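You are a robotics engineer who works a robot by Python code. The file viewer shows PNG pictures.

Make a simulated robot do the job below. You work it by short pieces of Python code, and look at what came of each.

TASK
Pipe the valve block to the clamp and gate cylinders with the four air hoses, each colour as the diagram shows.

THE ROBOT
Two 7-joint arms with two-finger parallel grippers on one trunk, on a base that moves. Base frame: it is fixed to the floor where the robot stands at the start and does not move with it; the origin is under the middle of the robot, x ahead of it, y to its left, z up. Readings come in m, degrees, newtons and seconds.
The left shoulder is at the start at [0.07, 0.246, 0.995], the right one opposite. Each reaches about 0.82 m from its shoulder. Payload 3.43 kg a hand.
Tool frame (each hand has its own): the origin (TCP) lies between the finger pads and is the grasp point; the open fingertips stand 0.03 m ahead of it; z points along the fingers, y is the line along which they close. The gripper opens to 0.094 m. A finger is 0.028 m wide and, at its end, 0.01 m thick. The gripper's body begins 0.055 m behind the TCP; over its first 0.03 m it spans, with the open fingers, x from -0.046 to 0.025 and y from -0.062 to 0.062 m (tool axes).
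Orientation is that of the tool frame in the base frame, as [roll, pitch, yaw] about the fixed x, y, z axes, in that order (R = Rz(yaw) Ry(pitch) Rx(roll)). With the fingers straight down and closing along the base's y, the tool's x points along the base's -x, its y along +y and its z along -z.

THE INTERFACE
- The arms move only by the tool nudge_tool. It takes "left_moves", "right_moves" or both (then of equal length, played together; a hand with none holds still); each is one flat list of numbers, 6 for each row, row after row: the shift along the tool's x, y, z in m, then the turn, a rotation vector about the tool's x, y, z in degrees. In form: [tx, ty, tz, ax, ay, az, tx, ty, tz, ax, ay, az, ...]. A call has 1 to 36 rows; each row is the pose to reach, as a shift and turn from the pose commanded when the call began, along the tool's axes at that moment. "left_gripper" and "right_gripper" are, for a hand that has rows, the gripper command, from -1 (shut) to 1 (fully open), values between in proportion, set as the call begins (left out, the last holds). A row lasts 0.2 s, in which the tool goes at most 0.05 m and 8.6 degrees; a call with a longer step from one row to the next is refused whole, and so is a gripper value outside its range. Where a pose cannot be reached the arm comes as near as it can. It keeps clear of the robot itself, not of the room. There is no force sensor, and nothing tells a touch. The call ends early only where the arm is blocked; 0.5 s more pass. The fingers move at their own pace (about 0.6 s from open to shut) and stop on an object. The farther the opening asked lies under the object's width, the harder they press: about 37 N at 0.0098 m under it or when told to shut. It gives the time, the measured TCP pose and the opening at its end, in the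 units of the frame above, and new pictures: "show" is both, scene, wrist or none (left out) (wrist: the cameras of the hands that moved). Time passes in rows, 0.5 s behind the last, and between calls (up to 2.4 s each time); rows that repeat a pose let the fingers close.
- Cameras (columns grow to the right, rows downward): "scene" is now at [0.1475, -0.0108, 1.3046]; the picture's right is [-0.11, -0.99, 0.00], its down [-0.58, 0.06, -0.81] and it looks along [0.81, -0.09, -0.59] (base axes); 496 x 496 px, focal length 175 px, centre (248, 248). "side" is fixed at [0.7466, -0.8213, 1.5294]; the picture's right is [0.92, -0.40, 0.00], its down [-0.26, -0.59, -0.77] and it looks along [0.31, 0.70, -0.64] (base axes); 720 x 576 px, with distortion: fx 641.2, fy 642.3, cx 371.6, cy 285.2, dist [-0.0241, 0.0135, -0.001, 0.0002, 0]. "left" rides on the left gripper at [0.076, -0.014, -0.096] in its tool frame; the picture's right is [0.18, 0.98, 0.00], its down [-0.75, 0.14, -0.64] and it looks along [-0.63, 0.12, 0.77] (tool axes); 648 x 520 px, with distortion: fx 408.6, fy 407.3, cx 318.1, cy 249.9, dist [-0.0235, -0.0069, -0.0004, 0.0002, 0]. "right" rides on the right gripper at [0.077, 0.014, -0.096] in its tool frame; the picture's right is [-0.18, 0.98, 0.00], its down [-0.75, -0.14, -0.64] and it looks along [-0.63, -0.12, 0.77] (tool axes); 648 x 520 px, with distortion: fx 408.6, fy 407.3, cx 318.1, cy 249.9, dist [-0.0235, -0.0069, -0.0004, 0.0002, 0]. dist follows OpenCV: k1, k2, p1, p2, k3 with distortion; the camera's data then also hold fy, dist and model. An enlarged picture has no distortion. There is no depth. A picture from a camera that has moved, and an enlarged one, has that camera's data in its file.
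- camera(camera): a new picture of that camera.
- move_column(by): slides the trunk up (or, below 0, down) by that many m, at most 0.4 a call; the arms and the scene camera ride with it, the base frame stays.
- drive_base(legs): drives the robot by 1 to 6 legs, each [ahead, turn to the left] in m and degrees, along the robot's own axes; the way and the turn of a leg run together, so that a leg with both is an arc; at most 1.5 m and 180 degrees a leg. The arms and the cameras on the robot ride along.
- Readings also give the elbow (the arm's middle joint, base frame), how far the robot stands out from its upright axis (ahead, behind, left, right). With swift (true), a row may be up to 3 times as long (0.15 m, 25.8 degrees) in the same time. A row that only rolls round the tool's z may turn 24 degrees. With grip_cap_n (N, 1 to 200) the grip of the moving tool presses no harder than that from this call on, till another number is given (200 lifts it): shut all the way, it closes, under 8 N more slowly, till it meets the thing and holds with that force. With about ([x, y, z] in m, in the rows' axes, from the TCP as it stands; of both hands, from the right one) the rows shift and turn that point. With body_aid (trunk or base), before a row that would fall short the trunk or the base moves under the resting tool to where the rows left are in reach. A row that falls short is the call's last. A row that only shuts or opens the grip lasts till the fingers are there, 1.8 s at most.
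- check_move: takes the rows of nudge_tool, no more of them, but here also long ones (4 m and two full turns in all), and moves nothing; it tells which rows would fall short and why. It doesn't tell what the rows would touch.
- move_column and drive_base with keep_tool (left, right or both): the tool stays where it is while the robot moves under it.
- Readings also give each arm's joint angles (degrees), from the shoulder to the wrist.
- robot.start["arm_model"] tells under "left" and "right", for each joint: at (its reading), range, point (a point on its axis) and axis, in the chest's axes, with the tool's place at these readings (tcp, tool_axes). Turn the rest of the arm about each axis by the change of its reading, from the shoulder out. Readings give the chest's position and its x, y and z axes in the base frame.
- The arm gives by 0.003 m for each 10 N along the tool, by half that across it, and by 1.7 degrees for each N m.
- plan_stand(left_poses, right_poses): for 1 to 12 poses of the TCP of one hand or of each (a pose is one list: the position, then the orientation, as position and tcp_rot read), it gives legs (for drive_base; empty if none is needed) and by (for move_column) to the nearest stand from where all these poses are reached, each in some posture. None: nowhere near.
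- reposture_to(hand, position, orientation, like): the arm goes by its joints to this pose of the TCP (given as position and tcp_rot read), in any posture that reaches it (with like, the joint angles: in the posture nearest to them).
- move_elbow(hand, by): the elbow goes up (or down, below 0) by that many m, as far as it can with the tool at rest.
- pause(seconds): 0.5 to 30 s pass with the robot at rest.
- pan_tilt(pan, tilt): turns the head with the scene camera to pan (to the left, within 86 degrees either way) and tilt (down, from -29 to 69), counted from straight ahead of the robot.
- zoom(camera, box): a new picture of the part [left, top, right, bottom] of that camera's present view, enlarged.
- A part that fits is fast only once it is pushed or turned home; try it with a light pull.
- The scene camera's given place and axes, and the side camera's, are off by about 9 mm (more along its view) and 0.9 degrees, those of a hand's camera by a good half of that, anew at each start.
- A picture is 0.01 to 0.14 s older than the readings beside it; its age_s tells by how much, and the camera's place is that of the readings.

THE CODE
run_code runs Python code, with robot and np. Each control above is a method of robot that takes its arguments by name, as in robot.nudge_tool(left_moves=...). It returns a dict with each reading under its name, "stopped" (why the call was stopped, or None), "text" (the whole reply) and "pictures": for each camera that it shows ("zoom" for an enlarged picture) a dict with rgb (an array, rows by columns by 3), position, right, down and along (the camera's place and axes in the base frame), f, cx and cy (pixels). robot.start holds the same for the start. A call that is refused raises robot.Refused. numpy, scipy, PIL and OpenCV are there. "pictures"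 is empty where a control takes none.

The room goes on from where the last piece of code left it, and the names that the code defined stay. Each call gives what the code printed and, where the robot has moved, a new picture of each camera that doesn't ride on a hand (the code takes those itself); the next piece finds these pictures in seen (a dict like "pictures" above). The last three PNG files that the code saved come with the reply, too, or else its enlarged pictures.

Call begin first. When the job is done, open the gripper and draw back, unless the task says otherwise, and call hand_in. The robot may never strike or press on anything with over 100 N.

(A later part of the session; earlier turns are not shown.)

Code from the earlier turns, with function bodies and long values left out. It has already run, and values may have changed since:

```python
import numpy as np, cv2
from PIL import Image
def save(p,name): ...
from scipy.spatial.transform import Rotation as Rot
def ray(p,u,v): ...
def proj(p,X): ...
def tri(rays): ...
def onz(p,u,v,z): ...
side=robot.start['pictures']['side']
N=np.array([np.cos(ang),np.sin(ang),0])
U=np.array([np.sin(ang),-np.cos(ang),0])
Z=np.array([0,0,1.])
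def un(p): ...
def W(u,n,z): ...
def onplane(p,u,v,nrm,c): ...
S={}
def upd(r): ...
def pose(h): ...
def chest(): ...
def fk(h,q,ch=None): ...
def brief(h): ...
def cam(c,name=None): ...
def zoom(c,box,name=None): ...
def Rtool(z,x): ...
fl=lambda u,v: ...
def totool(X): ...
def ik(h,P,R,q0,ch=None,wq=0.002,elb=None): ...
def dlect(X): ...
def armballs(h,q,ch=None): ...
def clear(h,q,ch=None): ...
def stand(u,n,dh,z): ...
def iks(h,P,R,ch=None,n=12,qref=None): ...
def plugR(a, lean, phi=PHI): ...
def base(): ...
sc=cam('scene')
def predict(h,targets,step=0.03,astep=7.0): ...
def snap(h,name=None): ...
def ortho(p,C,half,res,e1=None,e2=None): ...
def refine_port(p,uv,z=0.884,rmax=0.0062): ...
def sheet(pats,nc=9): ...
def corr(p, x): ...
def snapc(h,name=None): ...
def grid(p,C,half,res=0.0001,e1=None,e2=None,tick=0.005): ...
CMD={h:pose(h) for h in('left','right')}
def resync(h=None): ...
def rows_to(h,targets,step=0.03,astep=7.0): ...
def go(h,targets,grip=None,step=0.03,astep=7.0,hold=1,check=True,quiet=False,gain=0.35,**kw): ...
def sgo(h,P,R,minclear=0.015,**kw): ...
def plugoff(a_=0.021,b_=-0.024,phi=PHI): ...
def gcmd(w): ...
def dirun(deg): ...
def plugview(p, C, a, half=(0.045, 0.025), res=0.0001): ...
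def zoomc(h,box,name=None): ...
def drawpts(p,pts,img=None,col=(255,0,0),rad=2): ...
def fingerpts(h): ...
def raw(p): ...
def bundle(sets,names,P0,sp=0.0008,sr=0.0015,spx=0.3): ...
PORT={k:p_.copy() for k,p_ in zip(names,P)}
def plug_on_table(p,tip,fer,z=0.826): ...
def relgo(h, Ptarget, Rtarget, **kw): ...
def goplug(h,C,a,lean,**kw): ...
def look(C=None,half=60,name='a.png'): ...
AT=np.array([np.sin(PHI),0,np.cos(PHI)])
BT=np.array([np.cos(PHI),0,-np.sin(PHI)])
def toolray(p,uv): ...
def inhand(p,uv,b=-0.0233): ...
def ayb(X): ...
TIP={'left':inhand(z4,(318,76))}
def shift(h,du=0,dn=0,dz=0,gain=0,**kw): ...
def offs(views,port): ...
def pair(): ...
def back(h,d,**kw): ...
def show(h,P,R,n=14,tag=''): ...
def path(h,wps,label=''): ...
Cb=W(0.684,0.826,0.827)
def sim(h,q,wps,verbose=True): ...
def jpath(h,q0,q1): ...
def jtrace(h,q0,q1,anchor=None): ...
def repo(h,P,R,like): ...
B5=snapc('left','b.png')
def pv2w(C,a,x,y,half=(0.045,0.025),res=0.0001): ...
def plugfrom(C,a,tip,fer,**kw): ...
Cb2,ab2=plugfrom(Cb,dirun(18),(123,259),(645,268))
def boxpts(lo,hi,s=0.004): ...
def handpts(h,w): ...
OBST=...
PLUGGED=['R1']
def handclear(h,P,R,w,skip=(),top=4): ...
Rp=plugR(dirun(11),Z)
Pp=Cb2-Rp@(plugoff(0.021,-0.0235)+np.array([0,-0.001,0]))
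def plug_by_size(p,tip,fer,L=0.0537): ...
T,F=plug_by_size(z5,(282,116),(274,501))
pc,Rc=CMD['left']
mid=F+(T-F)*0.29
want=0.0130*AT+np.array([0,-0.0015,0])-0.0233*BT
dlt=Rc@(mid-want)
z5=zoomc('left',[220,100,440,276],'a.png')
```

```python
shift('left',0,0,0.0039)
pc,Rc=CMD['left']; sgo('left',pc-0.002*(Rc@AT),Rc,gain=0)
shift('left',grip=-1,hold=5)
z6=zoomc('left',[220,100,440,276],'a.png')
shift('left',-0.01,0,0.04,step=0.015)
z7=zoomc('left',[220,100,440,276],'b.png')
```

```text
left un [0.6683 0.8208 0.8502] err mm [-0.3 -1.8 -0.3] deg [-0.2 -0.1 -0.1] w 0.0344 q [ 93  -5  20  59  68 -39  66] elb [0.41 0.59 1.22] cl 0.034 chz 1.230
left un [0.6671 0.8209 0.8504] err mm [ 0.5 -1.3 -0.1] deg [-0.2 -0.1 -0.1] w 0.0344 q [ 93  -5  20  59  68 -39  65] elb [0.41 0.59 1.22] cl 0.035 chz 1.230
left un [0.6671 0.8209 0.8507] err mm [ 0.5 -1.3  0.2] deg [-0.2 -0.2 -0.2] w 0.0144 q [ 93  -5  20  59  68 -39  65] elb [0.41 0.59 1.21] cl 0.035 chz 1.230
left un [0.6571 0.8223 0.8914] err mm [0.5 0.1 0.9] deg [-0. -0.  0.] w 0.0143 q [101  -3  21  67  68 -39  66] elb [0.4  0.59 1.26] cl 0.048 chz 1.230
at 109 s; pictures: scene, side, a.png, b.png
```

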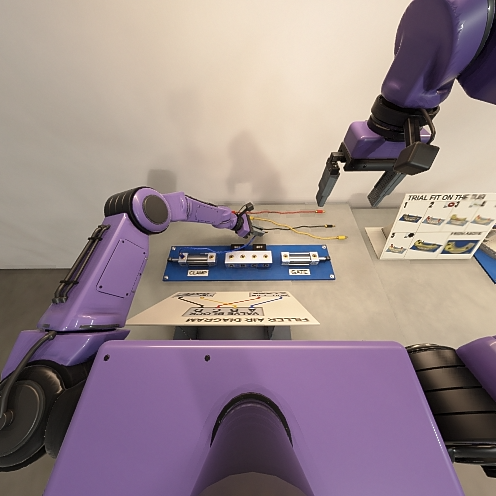

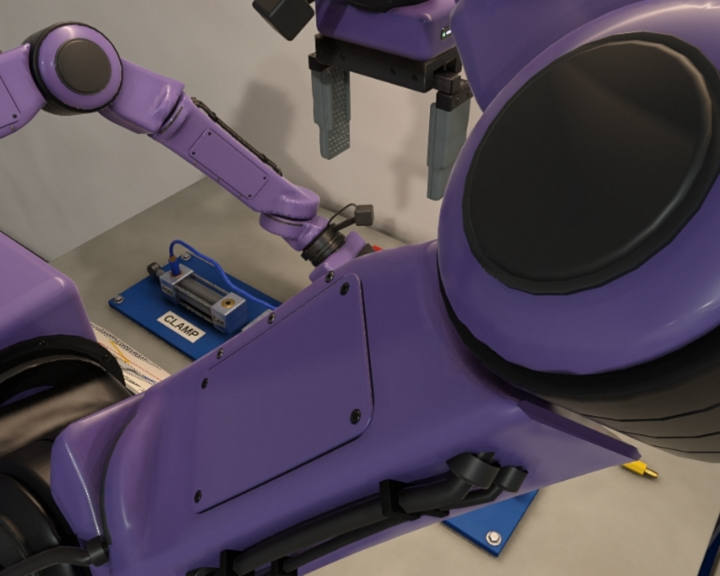

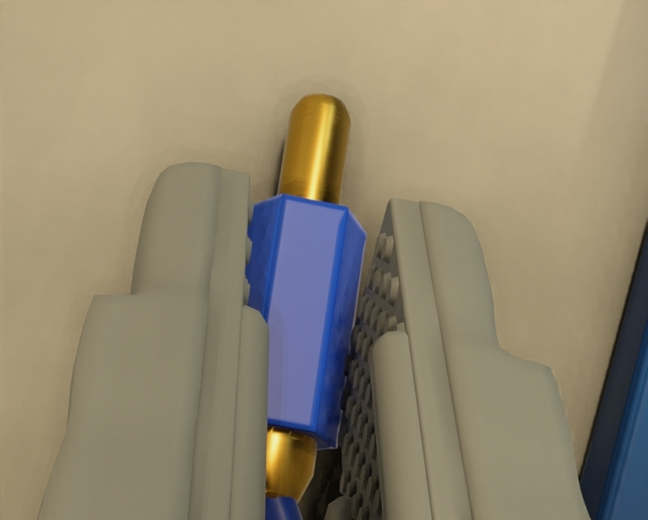

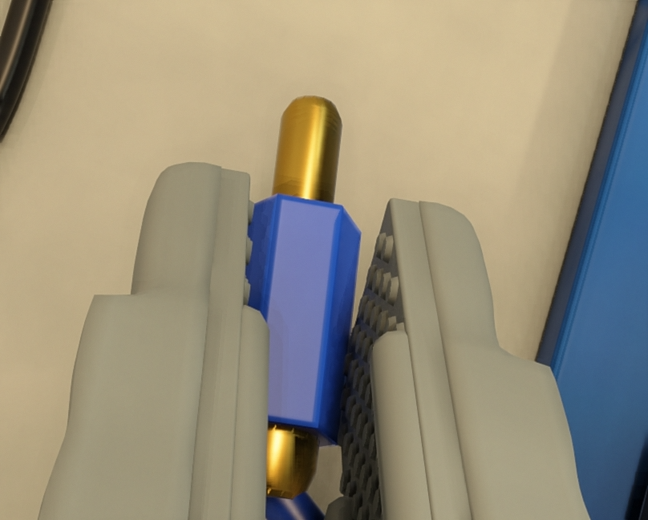

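```python
D=zoom('side',[150,190,350,350],'a.png')
shift('left',-0.06,-0.02,0.08,step=0.02,gain=0.2)
z7=zoomc('left',[220,100,440,276],'b.png')
D=zoom('side',[150,150,400,350],'c.png')
```

```text
left un [0.5967 0.8001 0.9697] err mm [ 0.  -2.1 -0.8] deg [-0.1  0.1  0.1] w 0.0143 q [118   7  19  87  68 -40  64] elb [0.35 0.57 1.34] cl 0.068 chz 1.228
at 111 s; pictures: scene, side, a.png, b.png, c.png
```

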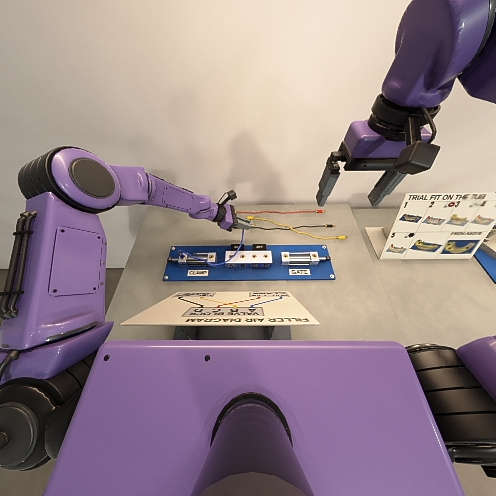

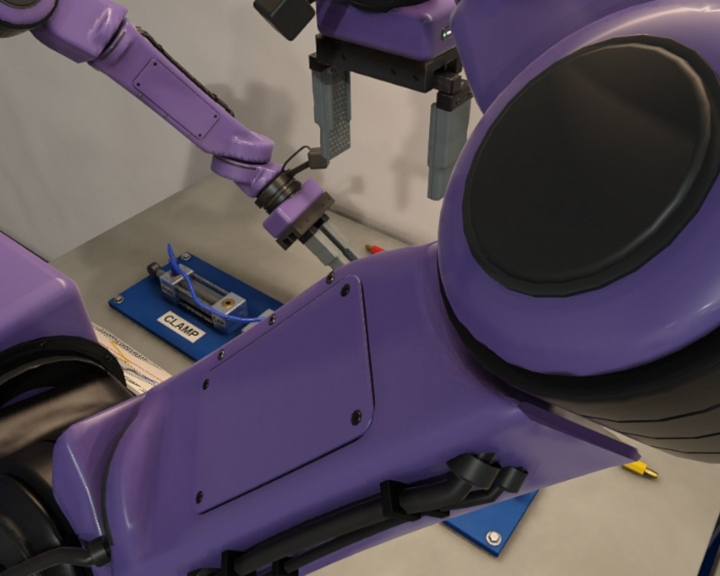

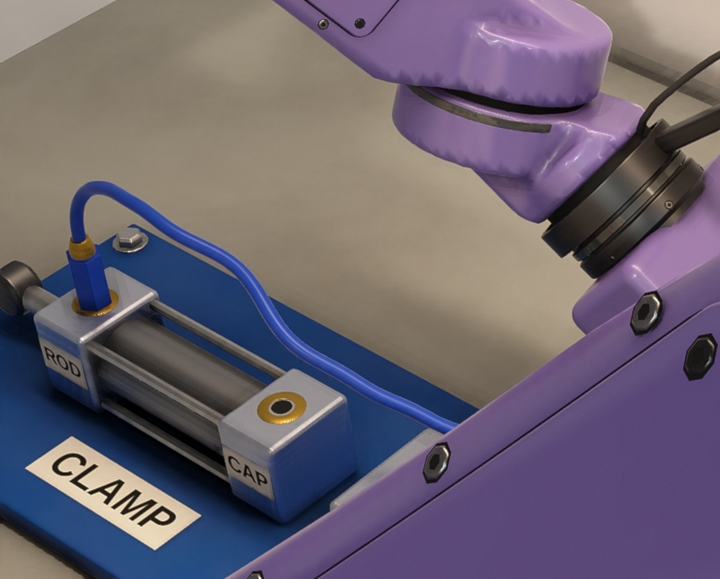

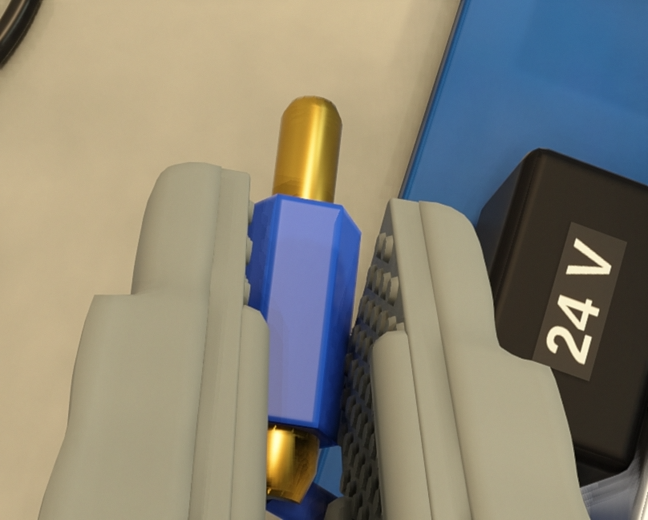

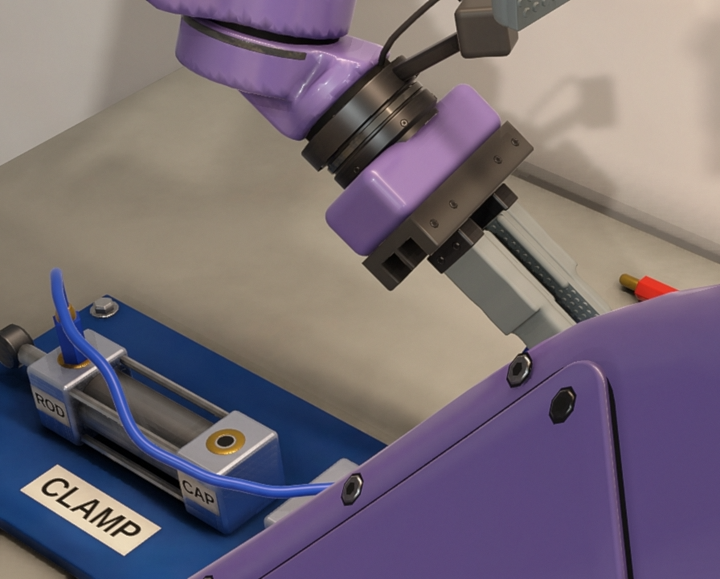

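```python
Ri=plugR(-Z,dirun(10)); Pi=PORT['A']+0.014*Z-Ri@plugoff()
qb,e=ik('left',Pi+0.09*Z,Ri,[108,-11,42,78,70,104,-49]); jpath('left',S['left_joint angles'],qb)
repo('left',Pi+0.09*Z,Ri,qb)
z8=zoomc('left',[220,100,440,276],'b.png')
sc=cam('scene')
for uv in[(378,260),(470,259),(364,229),(384,228)]: print('sign foot',un(onz(sc,*uv,0.82)))
for nn in(0.72,0.78,0.84): print('sign top',un(onplane(sc,405,195,N,nn)))
look(W(0.5,0.70,0.92),55,'a.png');
```

```text
jpath lect 0.063 minz 0.926 maxn 0.909
Traceback (most recent call last):
  File "code47", line 4, in <module>
    repo('left',Pi+0.09*Z,Ri,qb)
    ~~~~^^^^^^^^^^^^^^^^^^^^^^^^
  File "code41", line 3, in repo
    r=upd(robot.reposture_to(hand=h,position=[float(x) for x in P],orientation=Rot.from_matrix(R).as_euler('xyz',degrees=True).tolist(),like=[float(x) for x in like]))
          ~~~~~~~~~~~~~~~~~~^^^^^^^^^^^^^^^^^^^^^^^^^^^^^^^^^^^^^^^^^^^^^^^^^^^^^^^^^^^^^^^^^^^^^^^^^^^^^^^^^^^^^^^^^^^^^^^^^^^^^^^^^^^^^^^^^^^^^^^^^^^^^^^^^^^^^^^^^^
Refused: it found no way there; nothing moved
at 111 s; pictures: scene, side
```

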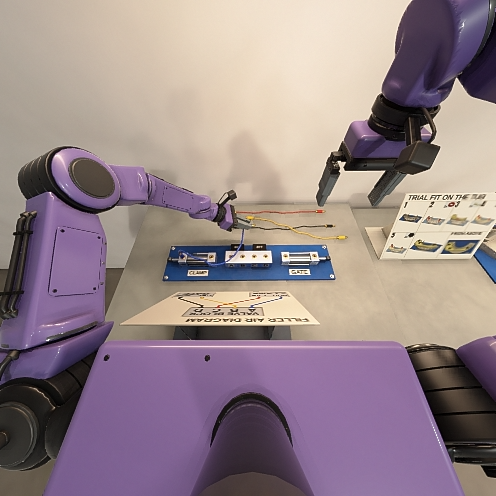

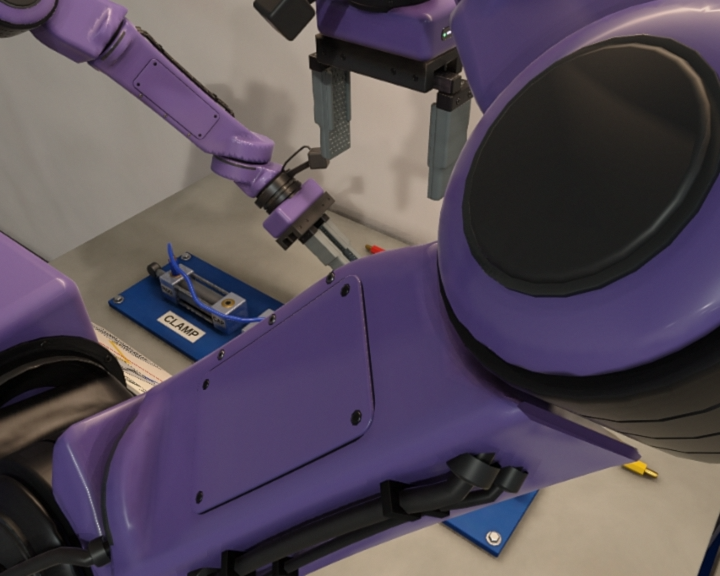

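```python
sc=cam('scene')
for uv in[(378,260),(470,259),(364,229),(384,228)]: print('sign foot',un(onz(sc,*uv,0.82)))
for nn in(0.72,0.78,0.84): print('sign top',un(onplane(sc,405,195,N,nn)))
resync('right'); print(S['right_joint angles'],un(pose('right')[0]))
Rr=Rtool(-Z,-N+U)
path('right',[(W(1.0,0.60,1.28),Rtool(-Z,-N)),(W(1.05,0.62,1.15),Rr)])
```

```text
sign foot [1.1967 0.7223 0.82  ]
sign foot [1.606  0.7264 0.82  ]
sign foot [1.1959 0.8953 0.82  ]
sign foot [1.2972 0.9013 0.82  ]
sign top [1.0354 0.72   1.1873]
sign top [1.1041 0.78   1.1346]
sign top [1.1728 0.84   1.082 ]
[162.0, 45.7, 52.8, 110.8, 99.2, 117.4, -168.3] [0.814  0.6107 1.2949]
 cl 0.106 err 0.1659 [158. -15. -43. 116.  49. -71. -80.]
at 111 s; pictures: none, as the robot has not moved
```

```python
Pr=W(1.0,0.62,1.12); Rr=Rtool(-Z,U)
qr,e=ik('right',Pr,Rr,[110,70,65,110,-45,-90,-20]); print(qr.round(),e,un(fk('right',qr)[2][3]))
jpath('right',S['right_joint angles'],qr); jtrace('right',S['right_joint angles'],qr)
```

```text
[ 127.   90.   67.  123.  -36. -128.  -10.] 7.62779510012305e-05 [1.1586 0.3334 1.2362]
  jpath lect 0.106 minz 1.083 maxn 0.843
  plug [0.815 0.617 1.264] a [-0.   -0.64 -0.77] lean [-0.   -0.77  0.64] cl 0.106 d 0.000
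  plug [0.829 0.751 1.287] a [-0.09 -0.1  -0.99] lean [-0.03 -0.99  0.1 ] cl 0.106 d 0.000
  plug [0.817 0.828 1.361] a [-0.25  0.4  -0.88] lean [ 0.03 -0.91 -0.42] cl 0.106 d 0.000
  plug [0.783 0.83  1.432] a [-0.48  0.62 -0.62] lean [ 0.16 -0.64 -0.75] cl 0.106 d 0.000
  plug [0.742 0.774 1.45 ] a [-0.69  0.53 -0.49] lean [ 0.36 -0.33 -0.87] cl 0.106 d 0.000
  plug [0.721 0.7   1.392] a [-0.72  0.32 -0.61] lean [ 0.63 -0.07 -0.78] cl 0.106 d 0.000
  plug [0.75  0.645 1.277] a [-0.46  0.15 -0.88] lean [ 0.89  0.09 -0.45] cl 0.106 d 0.000
  plug [0.845 0.623 1.156] a [ 0.07  0.07 -1.  ] lean [0.99 0.12 0.08] cl 0.106 d 0.000
  plug [0.995 0.62  1.088] a [ 0.64  0.   -0.77] lean [ 0.77 -0.    0.64] cl 0.106 d 0.000
at 111 s; pictures: none, as the robot has not moved
```

```python
Pr=W(1.02,0.68,1.15); qr,e=ik('right',Pr,Rr,[110,70,65,110,-45,-90,-20]); print(qr.round(),un(fk('right',qr)[2][3]))
qm=(np.array(S['right_joint angles'])+qr)/2; Pm,Rm_,_,_=fk('right',qm)
repo('right',Pm,Rm_,qm)
repo('right',Pr,Rr,qr)
```

```text
[ 127.   79.   68.  107.  -35. -126.  -17.] [1.1477 0.3775 1.2695]
right repo un [0.7751 0.7918 1.4635] err mm [ 0.5  1.4 -0.7] deg [-0.2  0.1  0.1] w 0.0942 q [ 168   48   29  109   93  -23 -130] elb [1.08 0.37 1.42] cl 0.108 t 114.3 None
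right repo un [1.0198 0.6798 1.1495] err mm [-0.2 -0.2 -0.5] deg [-0.1  0.2 -0.1] w 0.0942 q [ 129   78   65  107  -35 -125  -19] elb [1.15 0.38 1.27] cl 0.109 t 117.3 None
at 117 s; pictures: scene, side
```

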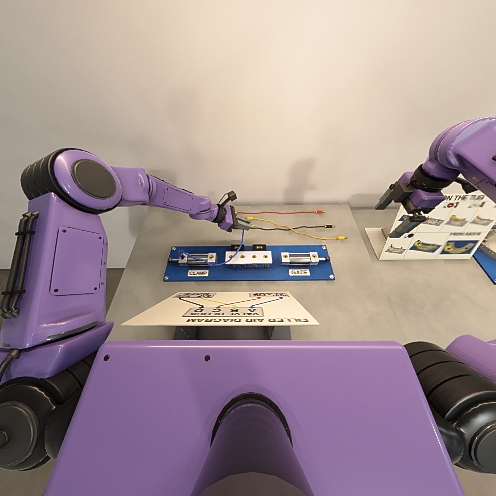

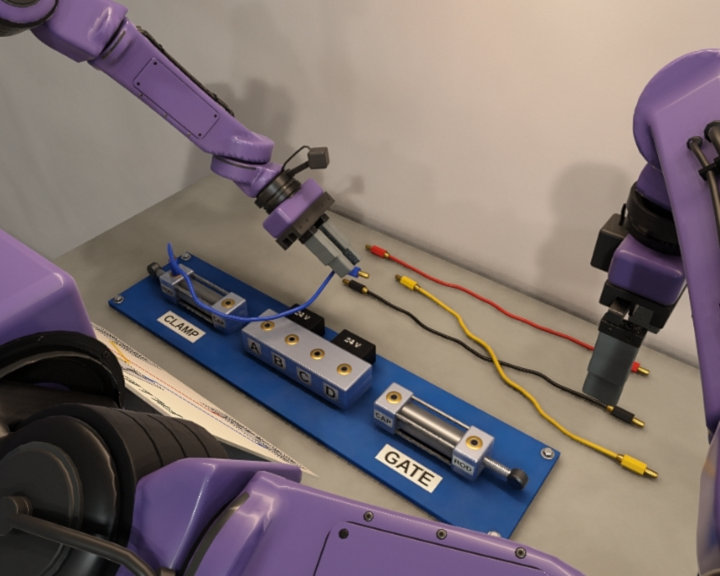

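```python
try:
    repo('left',Pi+0.09*Z,Ri,qb)
except robot.Refused as ex:
    print('refused',ex)
    for s in(0.25,0.5,0.75,1):
        qm=np.array(S['left_joint angles'])*(1-s)+qb*s; Pm,Rm_,_,_=fk('left',qm); print(s,qm.round(),un(Pm))
```

```text
refused it found no way there; nothing moved
0.25 [117.   3.  26.  84.  71.  -1.  34.] [0.6014 0.8652 0.9627]
0.5 [115.  -1.  33.  82.  74.  38.   5.] [0.5773 0.8707 0.9623]
0.75 [114.  -5.  40.  79.  77.  77. -24.] [0.5565 0.8101 0.9719]
1 [113.  -8.  47.  77.  81. 116. -52.] [0.5665 0.701  1.0044]
at 117 s; pictures: scene, side
```

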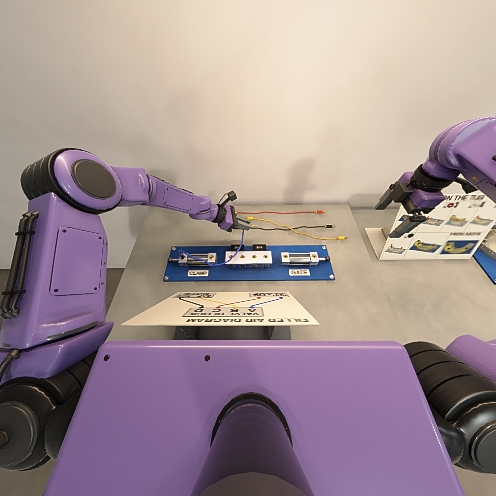

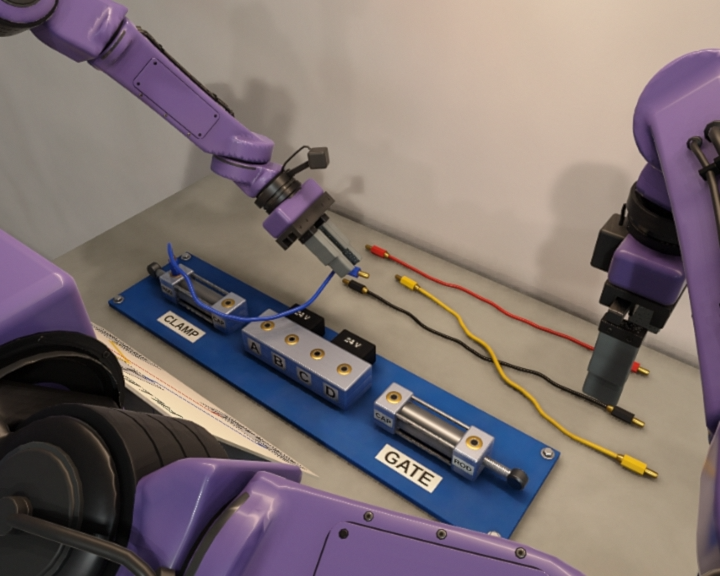

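```python
q0=np.array(S['left_joint angles'])
qm=np.array([119,6,28,86,74,45,2.]); Pm,Rm_,_,_=fk('left',qm); print(un(Pm),np.linalg.norm(Pm+Rm_@plugoff()-PORT['R1']-0.04*Z))
try:
    repo('left',Pm,Rm_,qm)
except robot.Refused as ex: print('refused',ex)
```

```text
[0.473  0.8752 0.9721] 0.23243634565967136
refused it found no way there; nothing moved
at 117 s; pictures: scene, side
```

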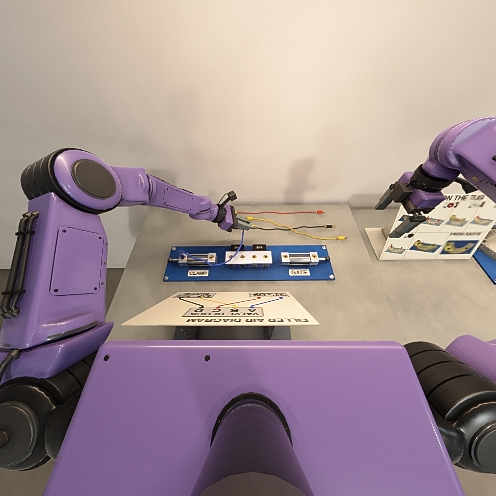

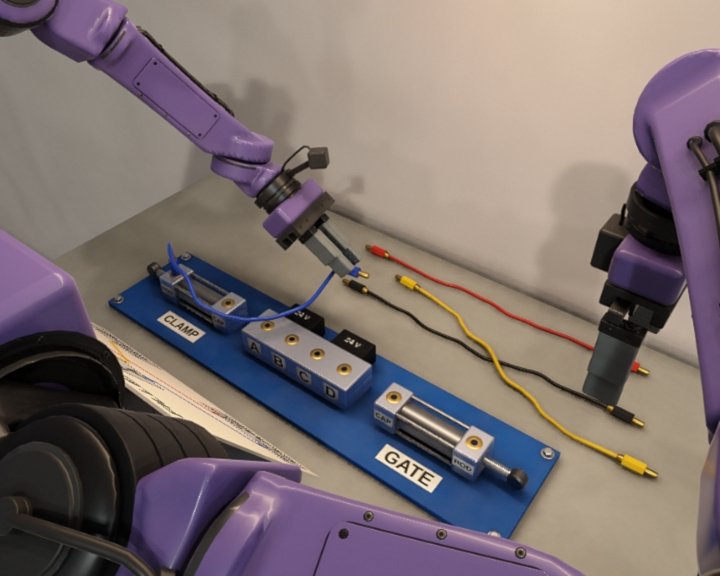

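```python
def jrows(h,q0,q1,n):
    P0,R0,_,_=fk(h,q0); pc,Rc=CMD[h]; dP=pc-P0; dR=Rc@R0.T; w=[]
    for s in np.linspace(0,1,n+1)[1:]:
        P,R,_,_=fk(h,np.array(q0)*(1-s)+np.array(q1)*s); w.append((P+dP,dR@R))
    return w
q0=np.array(S['left_joint angles']); qm=np.array([119,0,34,84,74,38,5.])
w=jrows('left',q0,qm,16); print(un(w[-1][0]),max(np.linalg.norm(P+R@plugoff()-PORT['R1']-0.04*Z) for P,R in w))
go('left',w,gain=0.2)
```

```text
[0.5805 0.8748 0.9928] 0.33392680836673455
left un [0.5798 0.8747 0.992 ] err mm [-0.7 -0.1 -0.8] deg [ 0.   0.1 -0.2] w 0.0143 q [125 -10  23  84  90  26   7] elb [0.44 0.55 1.36] cl 0.074 chz 1.229
at 121 s; pictures: scene, side
```

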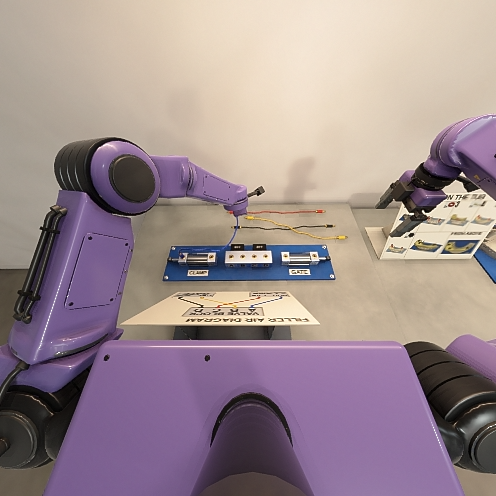

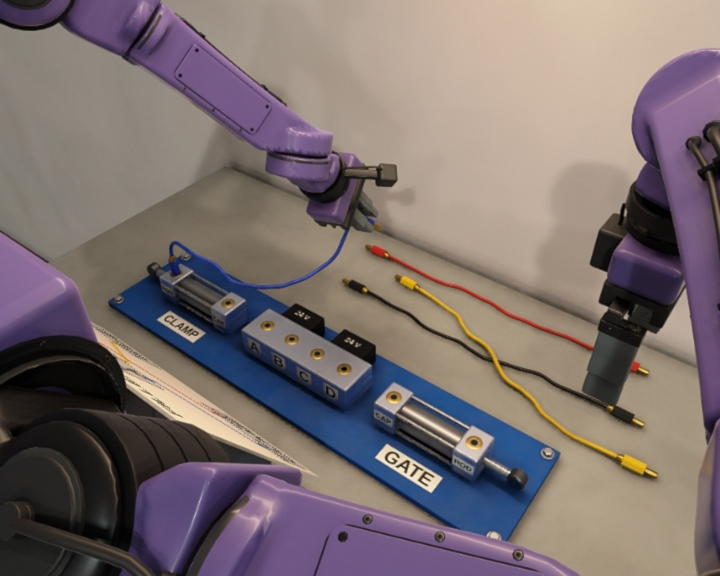

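```python
q0=np.array(S['left_joint angles'])
qb,e=ik('left',Pi+0.13*Z-0.03*N,Ri,[115,-10,42,84,80,104,-49]); print(qb.round(),e)
w=jrows('left',q0,qb,14); go('left',w,gain=0.2)
z8=zoomc('left',[220,100,440,276],'b.png')
look(W(0.5,0.70,0.92),55,'a.png');
```

```text
[122.  -8.  47.  85.  88. 114. -50.] 6.47723710786858e-05
left un [0.5668 0.6724 1.0406] err mm [ 1.  -0.2 -0.5] deg [-0.1  0.1  0.3] w 0.0143 q [127 -13  42  85  99 108 -51] elb [0.46 0.54 1.38] cl 0.076 chz 1.229
at 125 s; pictures: scene, side, b.png, a.png
```

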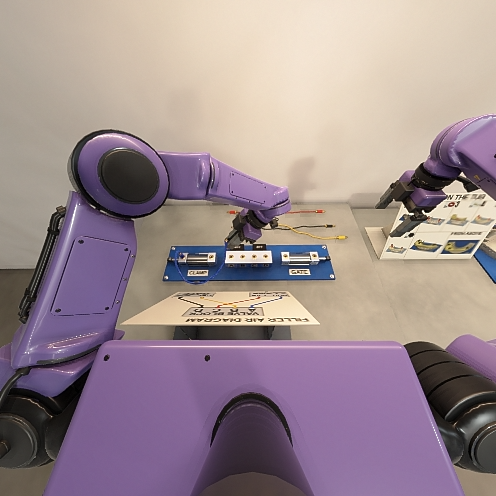

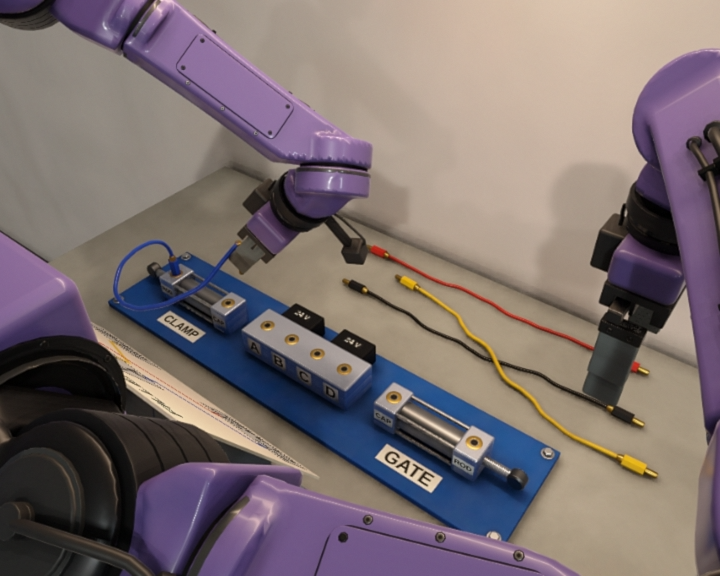

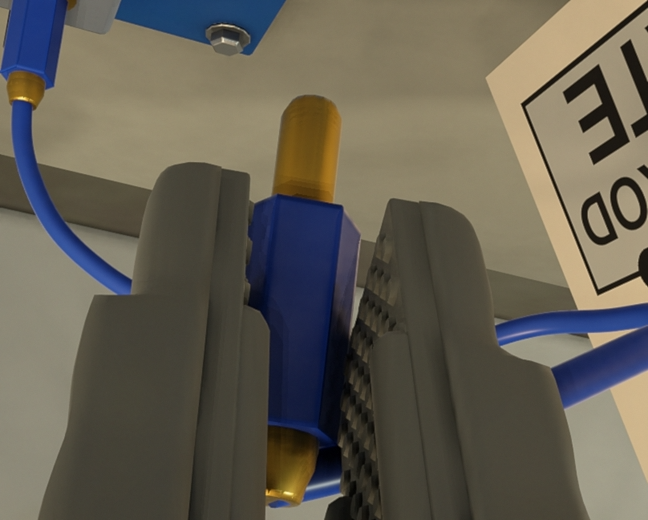

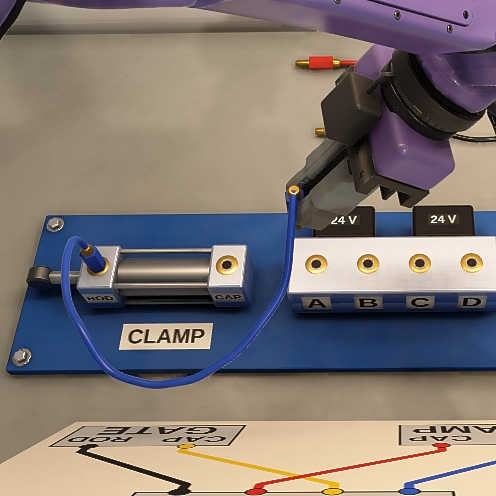

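```python
T=inhand(z8,(311,96)); F=inhand(z8,(274,503)); print(ayb(T),ayb(F))
TIP['left']=T; AX={'left':(T-F)/np.linalg.norm(T-F)}
def insR(h,lean):
    R=plugR(-Z,lean); v=R@AX[h]; c_=np.cross(v,-Z); return Rot.from_rotvec(c_).as_matrix()@R
def hover(h,k,lean,dz,**kw):
    R=insR(h,lean); return sgo(h,PORT[k]+dz*Z-R@TIP[h],R,**kw)
R=insR('left',dirun(35)); print(handclear('left',PORT['A']-0.0165*Z-R@TIP['left'],R,0.034))
path('left',[(PORT['A']+0.07*Z-R@TIP['left'],R),(PORT['A']-0.025*Z-R@TIP['left'],R)])
hover('left','A',dirun(35),0.07,gain=0.2)
hover('left','A',dirun(35),0.008,step=0.02,gain=0)
def views(h,k,half=40):
    global VI,VD,VH
    p=snapc(h); q=proj(p,p['tcp'][0]+p['tcp'][1]@TIP[h])[0]; VI=zoomc(h,[q[0]-80,q[1]-64,q[0]+80,q[1]+64],'a.png')
    c=proj(side,PORT[k]+0.012*Z+W(0.008,0,0.006))[0]; VD=zoom('side',[c[0]-60,c[1]-48,c[0]+60,c[1]+48],'c.png')
    VH=look(PORT[k]+0.01*Z+W(0.01,0.01,0),21,'b.png')
views('left','A')
```

```text
[ 0.0483 -0.0023 -0.0233] [-0.0038 -0.0004 -0.0233]
[(-0.001, 'fing', 'block'), (0.0009, 'fing', 'coil1'), (0.0436, 'cam', 'coil2'), (0.0439, 'fing', 'plate')]
 cl 0.040 err 0.0000 [ 96. -17.  30.  51. 103. 112. -45.]
left un [0.5624 0.709  0.9931] err mm [ 0.1 -1.7 -0.2] deg [ 0.2 -0.2  0. ] w 0.0143 q [112 -14  34  63 104 117 -48] elb [0.46 0.57 1.31] cl 0.063 chz 1.229
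left un [0.5621 0.7123 0.9311] err mm [-0.2  1.6 -0.2] deg [ 0.  -0.2  0.1] w 0.0143 q [101 -14  34  56  99 114 -45] elb [0.47 0.58 1.26] cl 0.046 chz 1.227
at 127 s; pictures: scene, side, a.png, c.png, b.png
```

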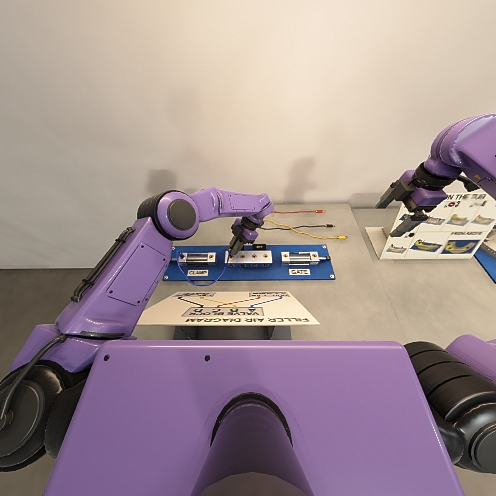

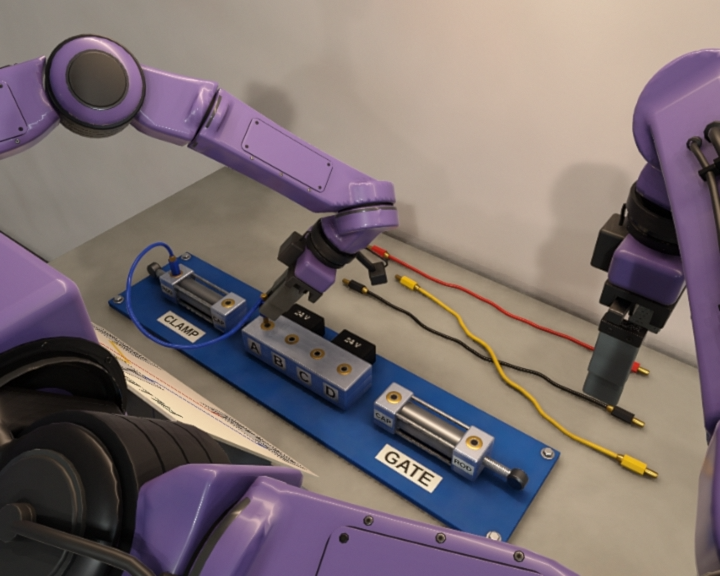

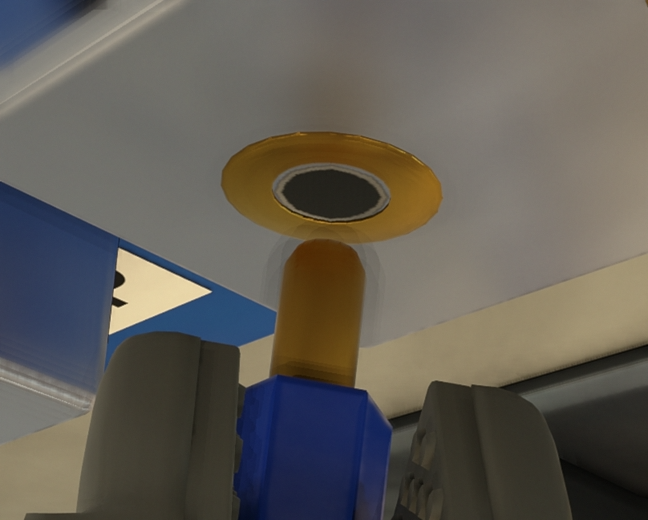

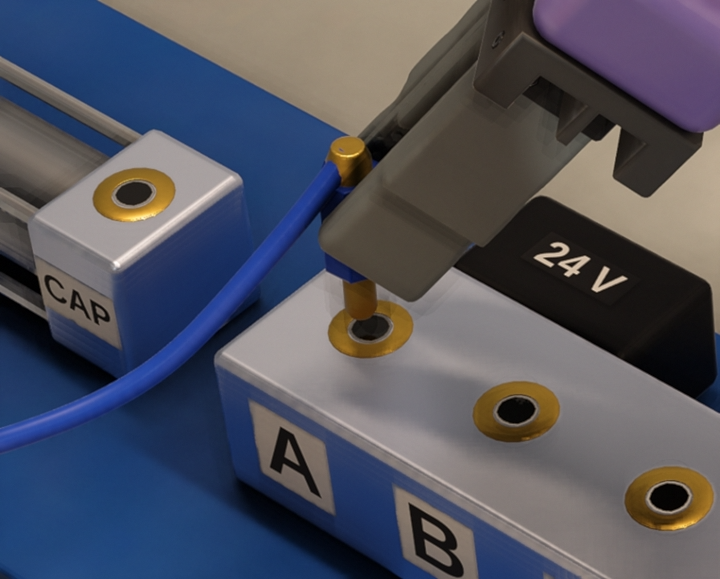

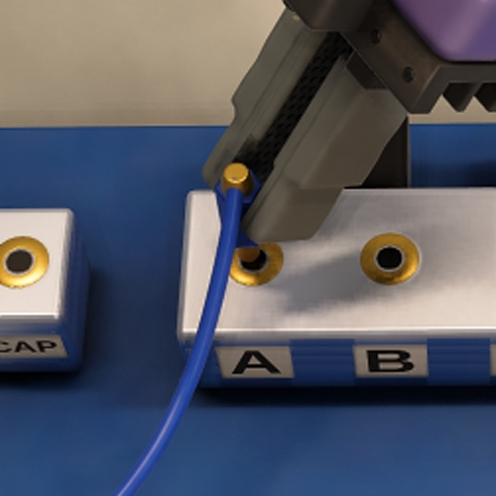

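```python
def tilt(views):
    A=[];b=[]
    for p,top,bot in views:
        o,d1=ray(p,*top); o,d2=ray(p,*bot); n_=np.cross(d1,d2); n_/=np.linalg.norm(n_); nn=un(n_); A.append(nn[:2]); b.append(nn[2])
        print(' normal',nn.round(3))
    t=np.linalg.lstsq(np.array(A),np.array(b),rcond=None)[0]; print(' tip direction du,dn per unit down (deg)',np.degrees(t).round(1)); return t
tilt([(VI,(313.5,380),(324,275)),(VD,(348,148),(362,310)),(VH,(236,174),(248,254))])
d=offs([(VI,(324,272),(331,193),3),(VD,(362,309),(370.5,329),1.5),(VH,(248,254),(254,261),0.7)],PORT['A'])
```

```text
normal [ 0.673 -0.74   0.01 ]
 normal [-0.677 -0.734  0.042]
 normal [-0.984 -0.178  0.011]
 tip direction du,dn per unit down (deg) [-0.8 -1.9]
 normal [-0.68  0.74] off mm 0.00
 normal [0.65 0.76] off mm 1.35
 normal [0.98 0.2 ] off mm 1.62
 du,dn mm [1.06 0.96]
at 127 s; pictures: none, as the robot has not moved
```

```python
def fix(h,d,t=(0,0),dz=0):
    pc,Rc=CMD[h]; tip=pc+Rc@TIP[h]; v=W(t[0],t[1],-1); v/=np.linalg.norm(v)
    Rn=Rot.from_rotvec(np.cross(v,-Z)).as_matrix()@Rc
    return sgo(h,tip+W(d[0],d[1],dz)-Rn@TIP[h],Rn,gain=0)
fix('left',d,np.radians([-0.8,-1.8]),-0.002)
views('left','A')
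```

```text
left un [0.5634 0.7112 0.9278] err mm [ 0.7  1.  -2.2] deg [-0.1  0.1  0.1] w 0.0143 q [102 -14  35  58 100 112 -42] elb [0.46 0.58 1.26] cl 0.047 chz 1.227
at 128 s; pictures: scene, side, a.png, c.png, b.png
```

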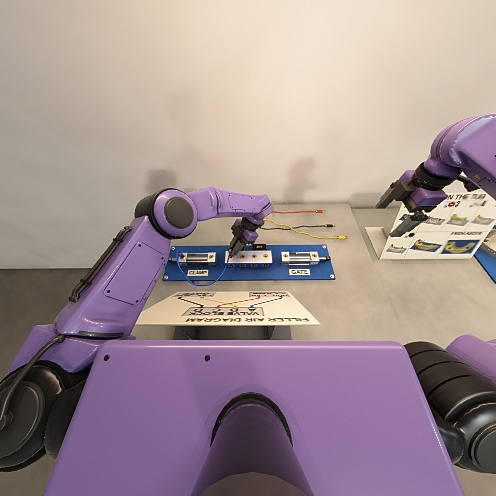

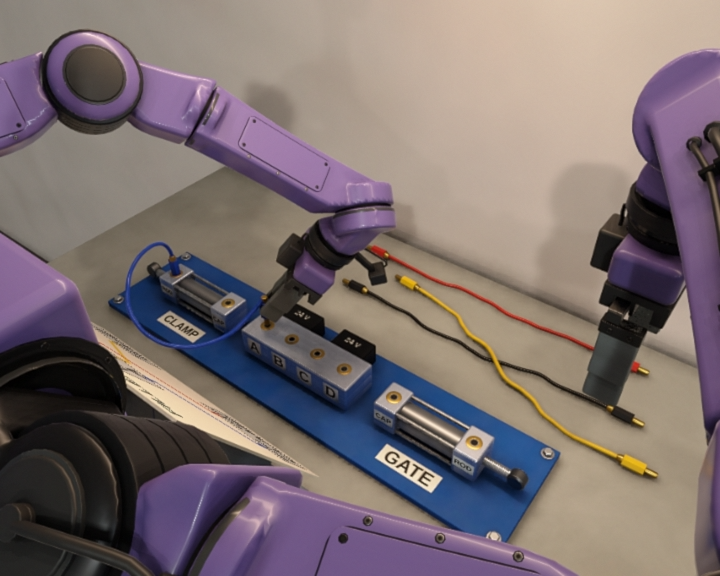

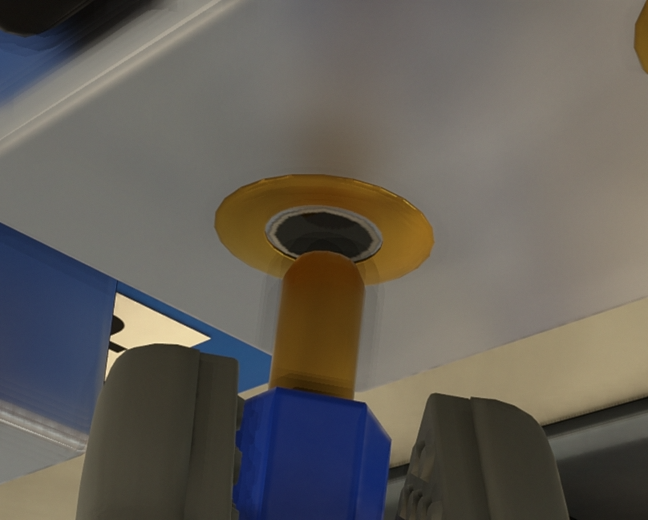

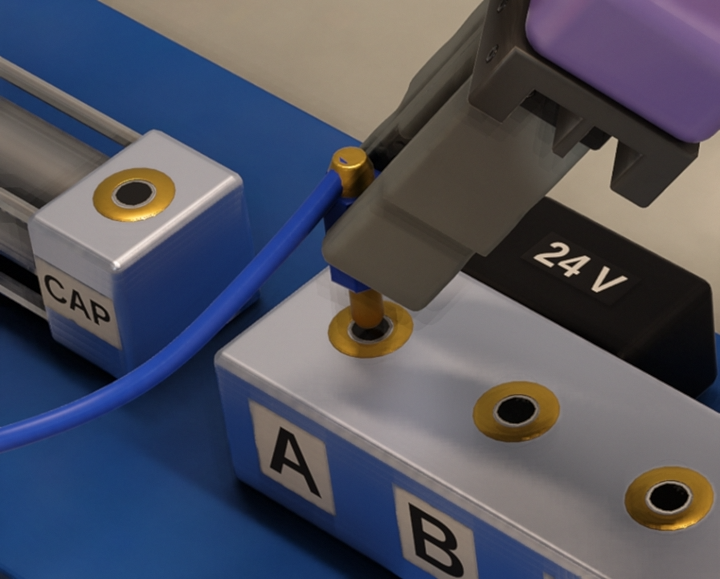

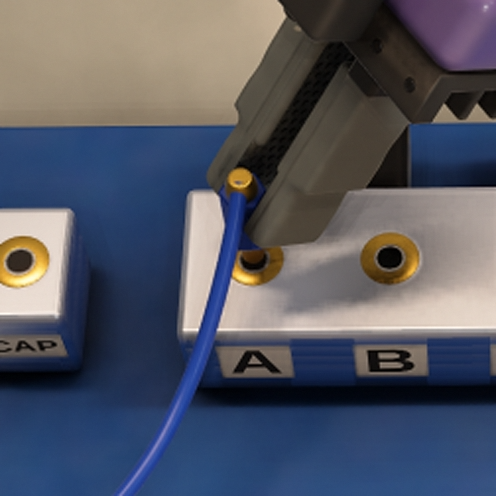

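```python
def pair(h,k):
    p=snapc(h); q=proj(p,p['tcp'][0]+p['tcp'][1]@(TIP[h]-0.008*AT))[0]
    a=zoomc(h,[q[0]-60,q[1]-48,q[0]+60,q[1]+48]); c=proj(side,PORT[k]+0.012*Z+W(0.008,0,0.006))[0]; b=zoom('side',[c[0]-35,c[1]-28,c[0]+35,c[1]+28])
    return np.vstack([cv2.resize(a['rgb'],(400,320),interpolation=cv2.INTER_AREA),cv2.resize(b['rgb'],(400,320),interpolation=cv2.INTER_AREA)])
def push(h,k,steps,lim=11.5,name='a.png'):
    ims=[]
    for dz in steps:
        shift(h,0,0,-dz,step=0.003); ims.append(pair(h,k))
        if S['err'][2]>lim: print('stop: deflection'); break
    Image.fromarray(np.hstack(ims)).save(name)
push('left','A',[0.008,0.008,0.005,0.003,0.003])
```

```text
left un [0.5623 0.7117 0.9226] err mm [-0.4  1.5  0.6] deg [-0.   0.1 -0. ] w 0.0143 q [101 -14  35  57  99 111 -42] elb [0.46 0.58 1.26] cl 0.045 chz 1.227
left un [0.5631 0.7118 0.9164] err mm [0.3 1.6 2.4] deg [-0.   0.2  0.1] w 0.0143 q [ 99 -14  34  56  99 111 -42] elb [0.46 0.58 1.25] cl 0.043 chz 1.227
left un [0.5619 0.712  0.9143] err mm [-0.8  1.8  5.3] deg [0.2 0.4 0.1] w 0.0143 q [ 99 -14  34  56  99 111 -42] elb [0.46 0.58 1.25] cl 0.045 chz 1.228
left un [0.5628 0.7107 0.9108] err mm [0.  0.5 4.8] deg [0.1 0.3 0. ] w 0.0143 q [ 98 -14  34  55  99 111 -42] elb [0.46 0.58 1.25] cl 0.043 chz 1.228
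left un [0.5629 0.7107 0.9107] err mm [0.2 0.5 7.7] deg [0.1 0.6 0.2] w 0.0143 q [ 98 -15  34  55  98 111 -42] elb [0.46 0.58 1.24] cl 0.043 chz 1.228
at 132 s; pictures: scene, side, a.png
```

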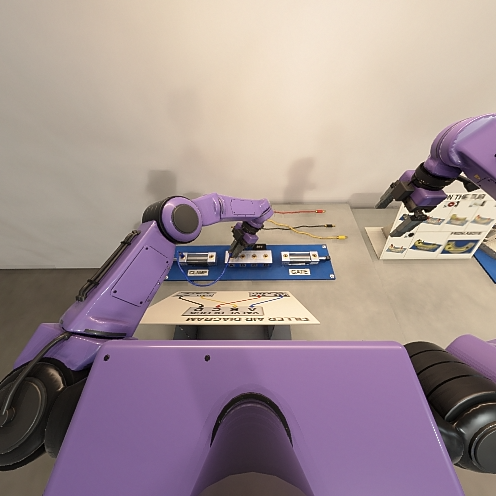

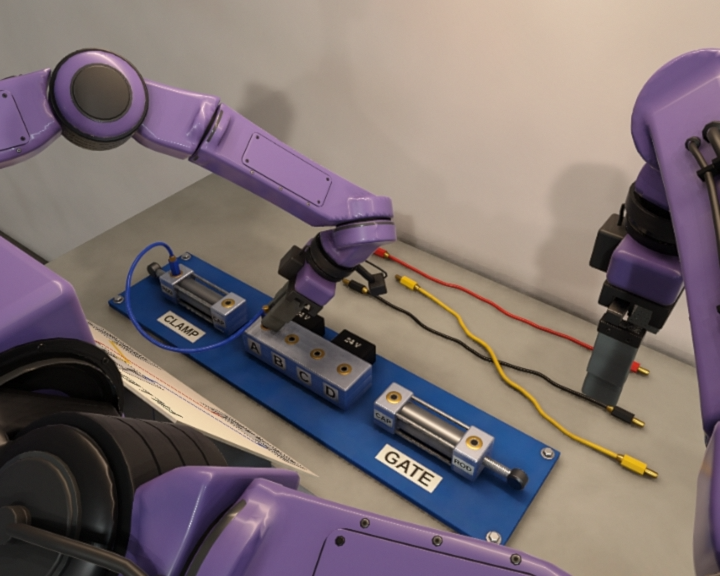

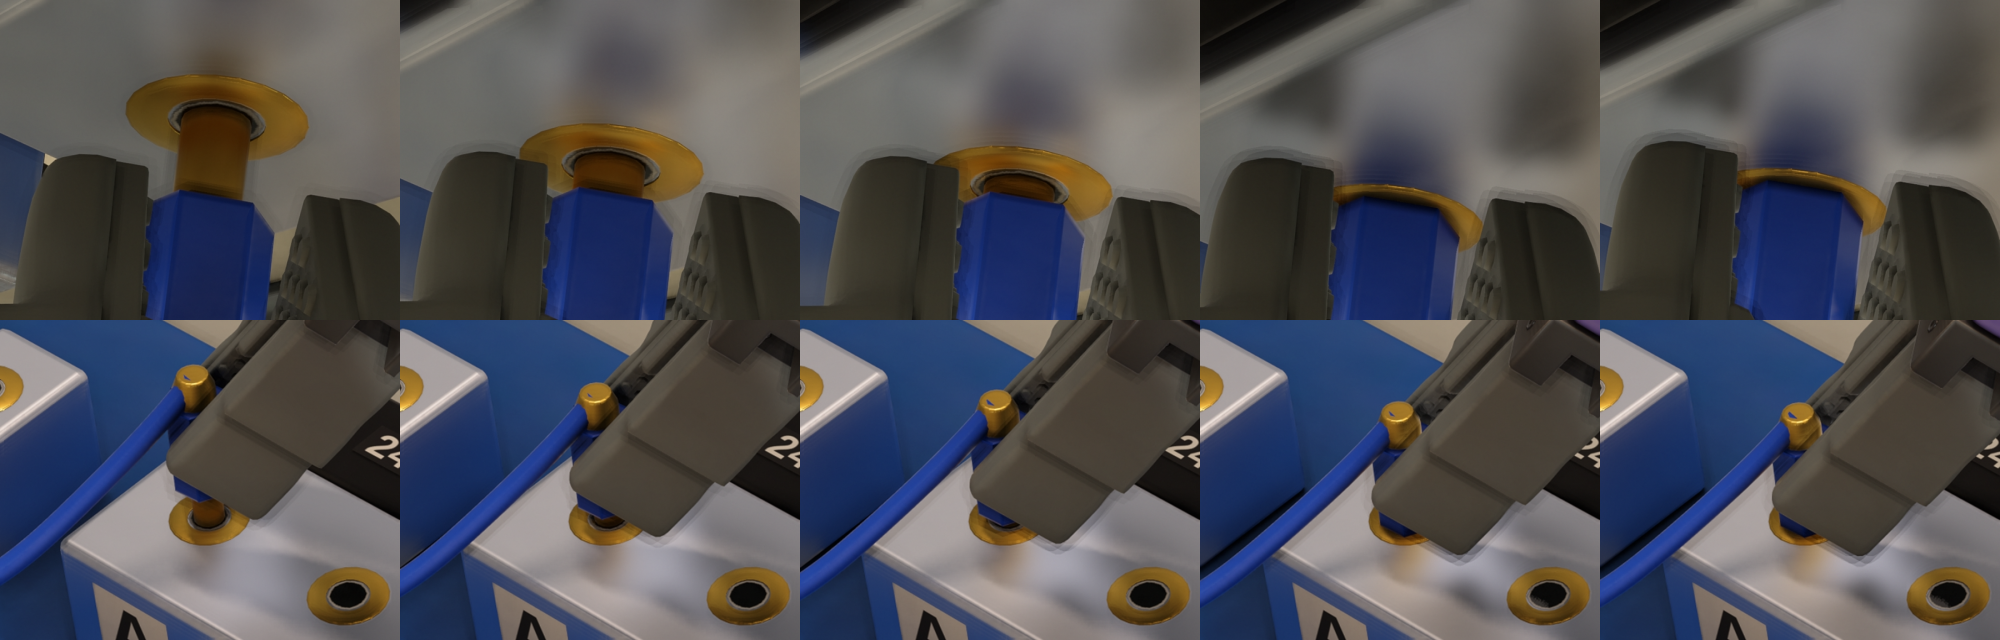

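```python
def pulltest(h,k,wopen=0.032):
    ims=[]; e=S['err'][2]/1000
    shift(h,0,0,e,step=0.003); z0=pose(h)[0][2]; ims.append(pair(h,k))
    shift(h,0,0,0.0028,step=0.003); ims.append(pair(h,k))
    shift(h,0,0,-0.0022,step=0.003)
    shift(h,grip=gcmd(wopen),hold=3); ims.append(pair(h,k))
    Image.fromarray(np.hstack(ims)).save('a.png')
pulltest('left','A')
back('left',0.05,step=0.015)
PLUGGED.append('A')
I=zoomc('left',[230,130,430,290],'b.png')
c=proj(side,PORT['A']+0.012*Z)[0]; zoom('side',[c[0]-170,c[1]-130,c[0]+80,c[1]+70],'c.png');
```

```text
left un [0.5626 0.7105 0.9109] err mm [-0.1  0.4  0.2] deg [ 0.2  0.  -0.1] w 0.0143 q [ 99 -14  35  56  99 110 -41] elb [0.46 0.58 1.24] cl 0.042 chz 1.227
left un [0.5621 0.7106 0.9113] err mm [-0.6  0.4 -2.2] deg [ 0.3 -0.4 -0.1] w 0.0143 q [ 99 -13  35  57  99 110 -41] elb [0.46 0.58 1.25] cl 0.043 chz 1.227
left un [0.5626 0.7116 0.9112] err mm [-0.1  1.4 -0.1] deg [ 0.2 -0.  -0. ] w 0.0143 q [ 99 -14  35  56  99 110 -41] elb [0.46 0.58 1.25] cl 0.044 chz 1.228
left un [0.5632 0.7111 0.9109] err mm [ 0.4  1.  -0.4] deg [ 0.2 -0.1 -0. ] w 0.0325 q [ 99 -14  35  57  99 110 -41] elb [0.46 0.58 1.25] cl 0.043 chz 1.227
left un [0.5876 0.727  0.9526] err mm [-0.2 -1.6  2.1] deg [ 0.2 -0.1 -0. ] w 0.0325 q [100 -17  36  48  95 121 -50] elb [0.48 0.57 1.25] cl 0.042 chz 1.224
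at 136 s; pictures: scene, side, a.png, b.png, c.png
```

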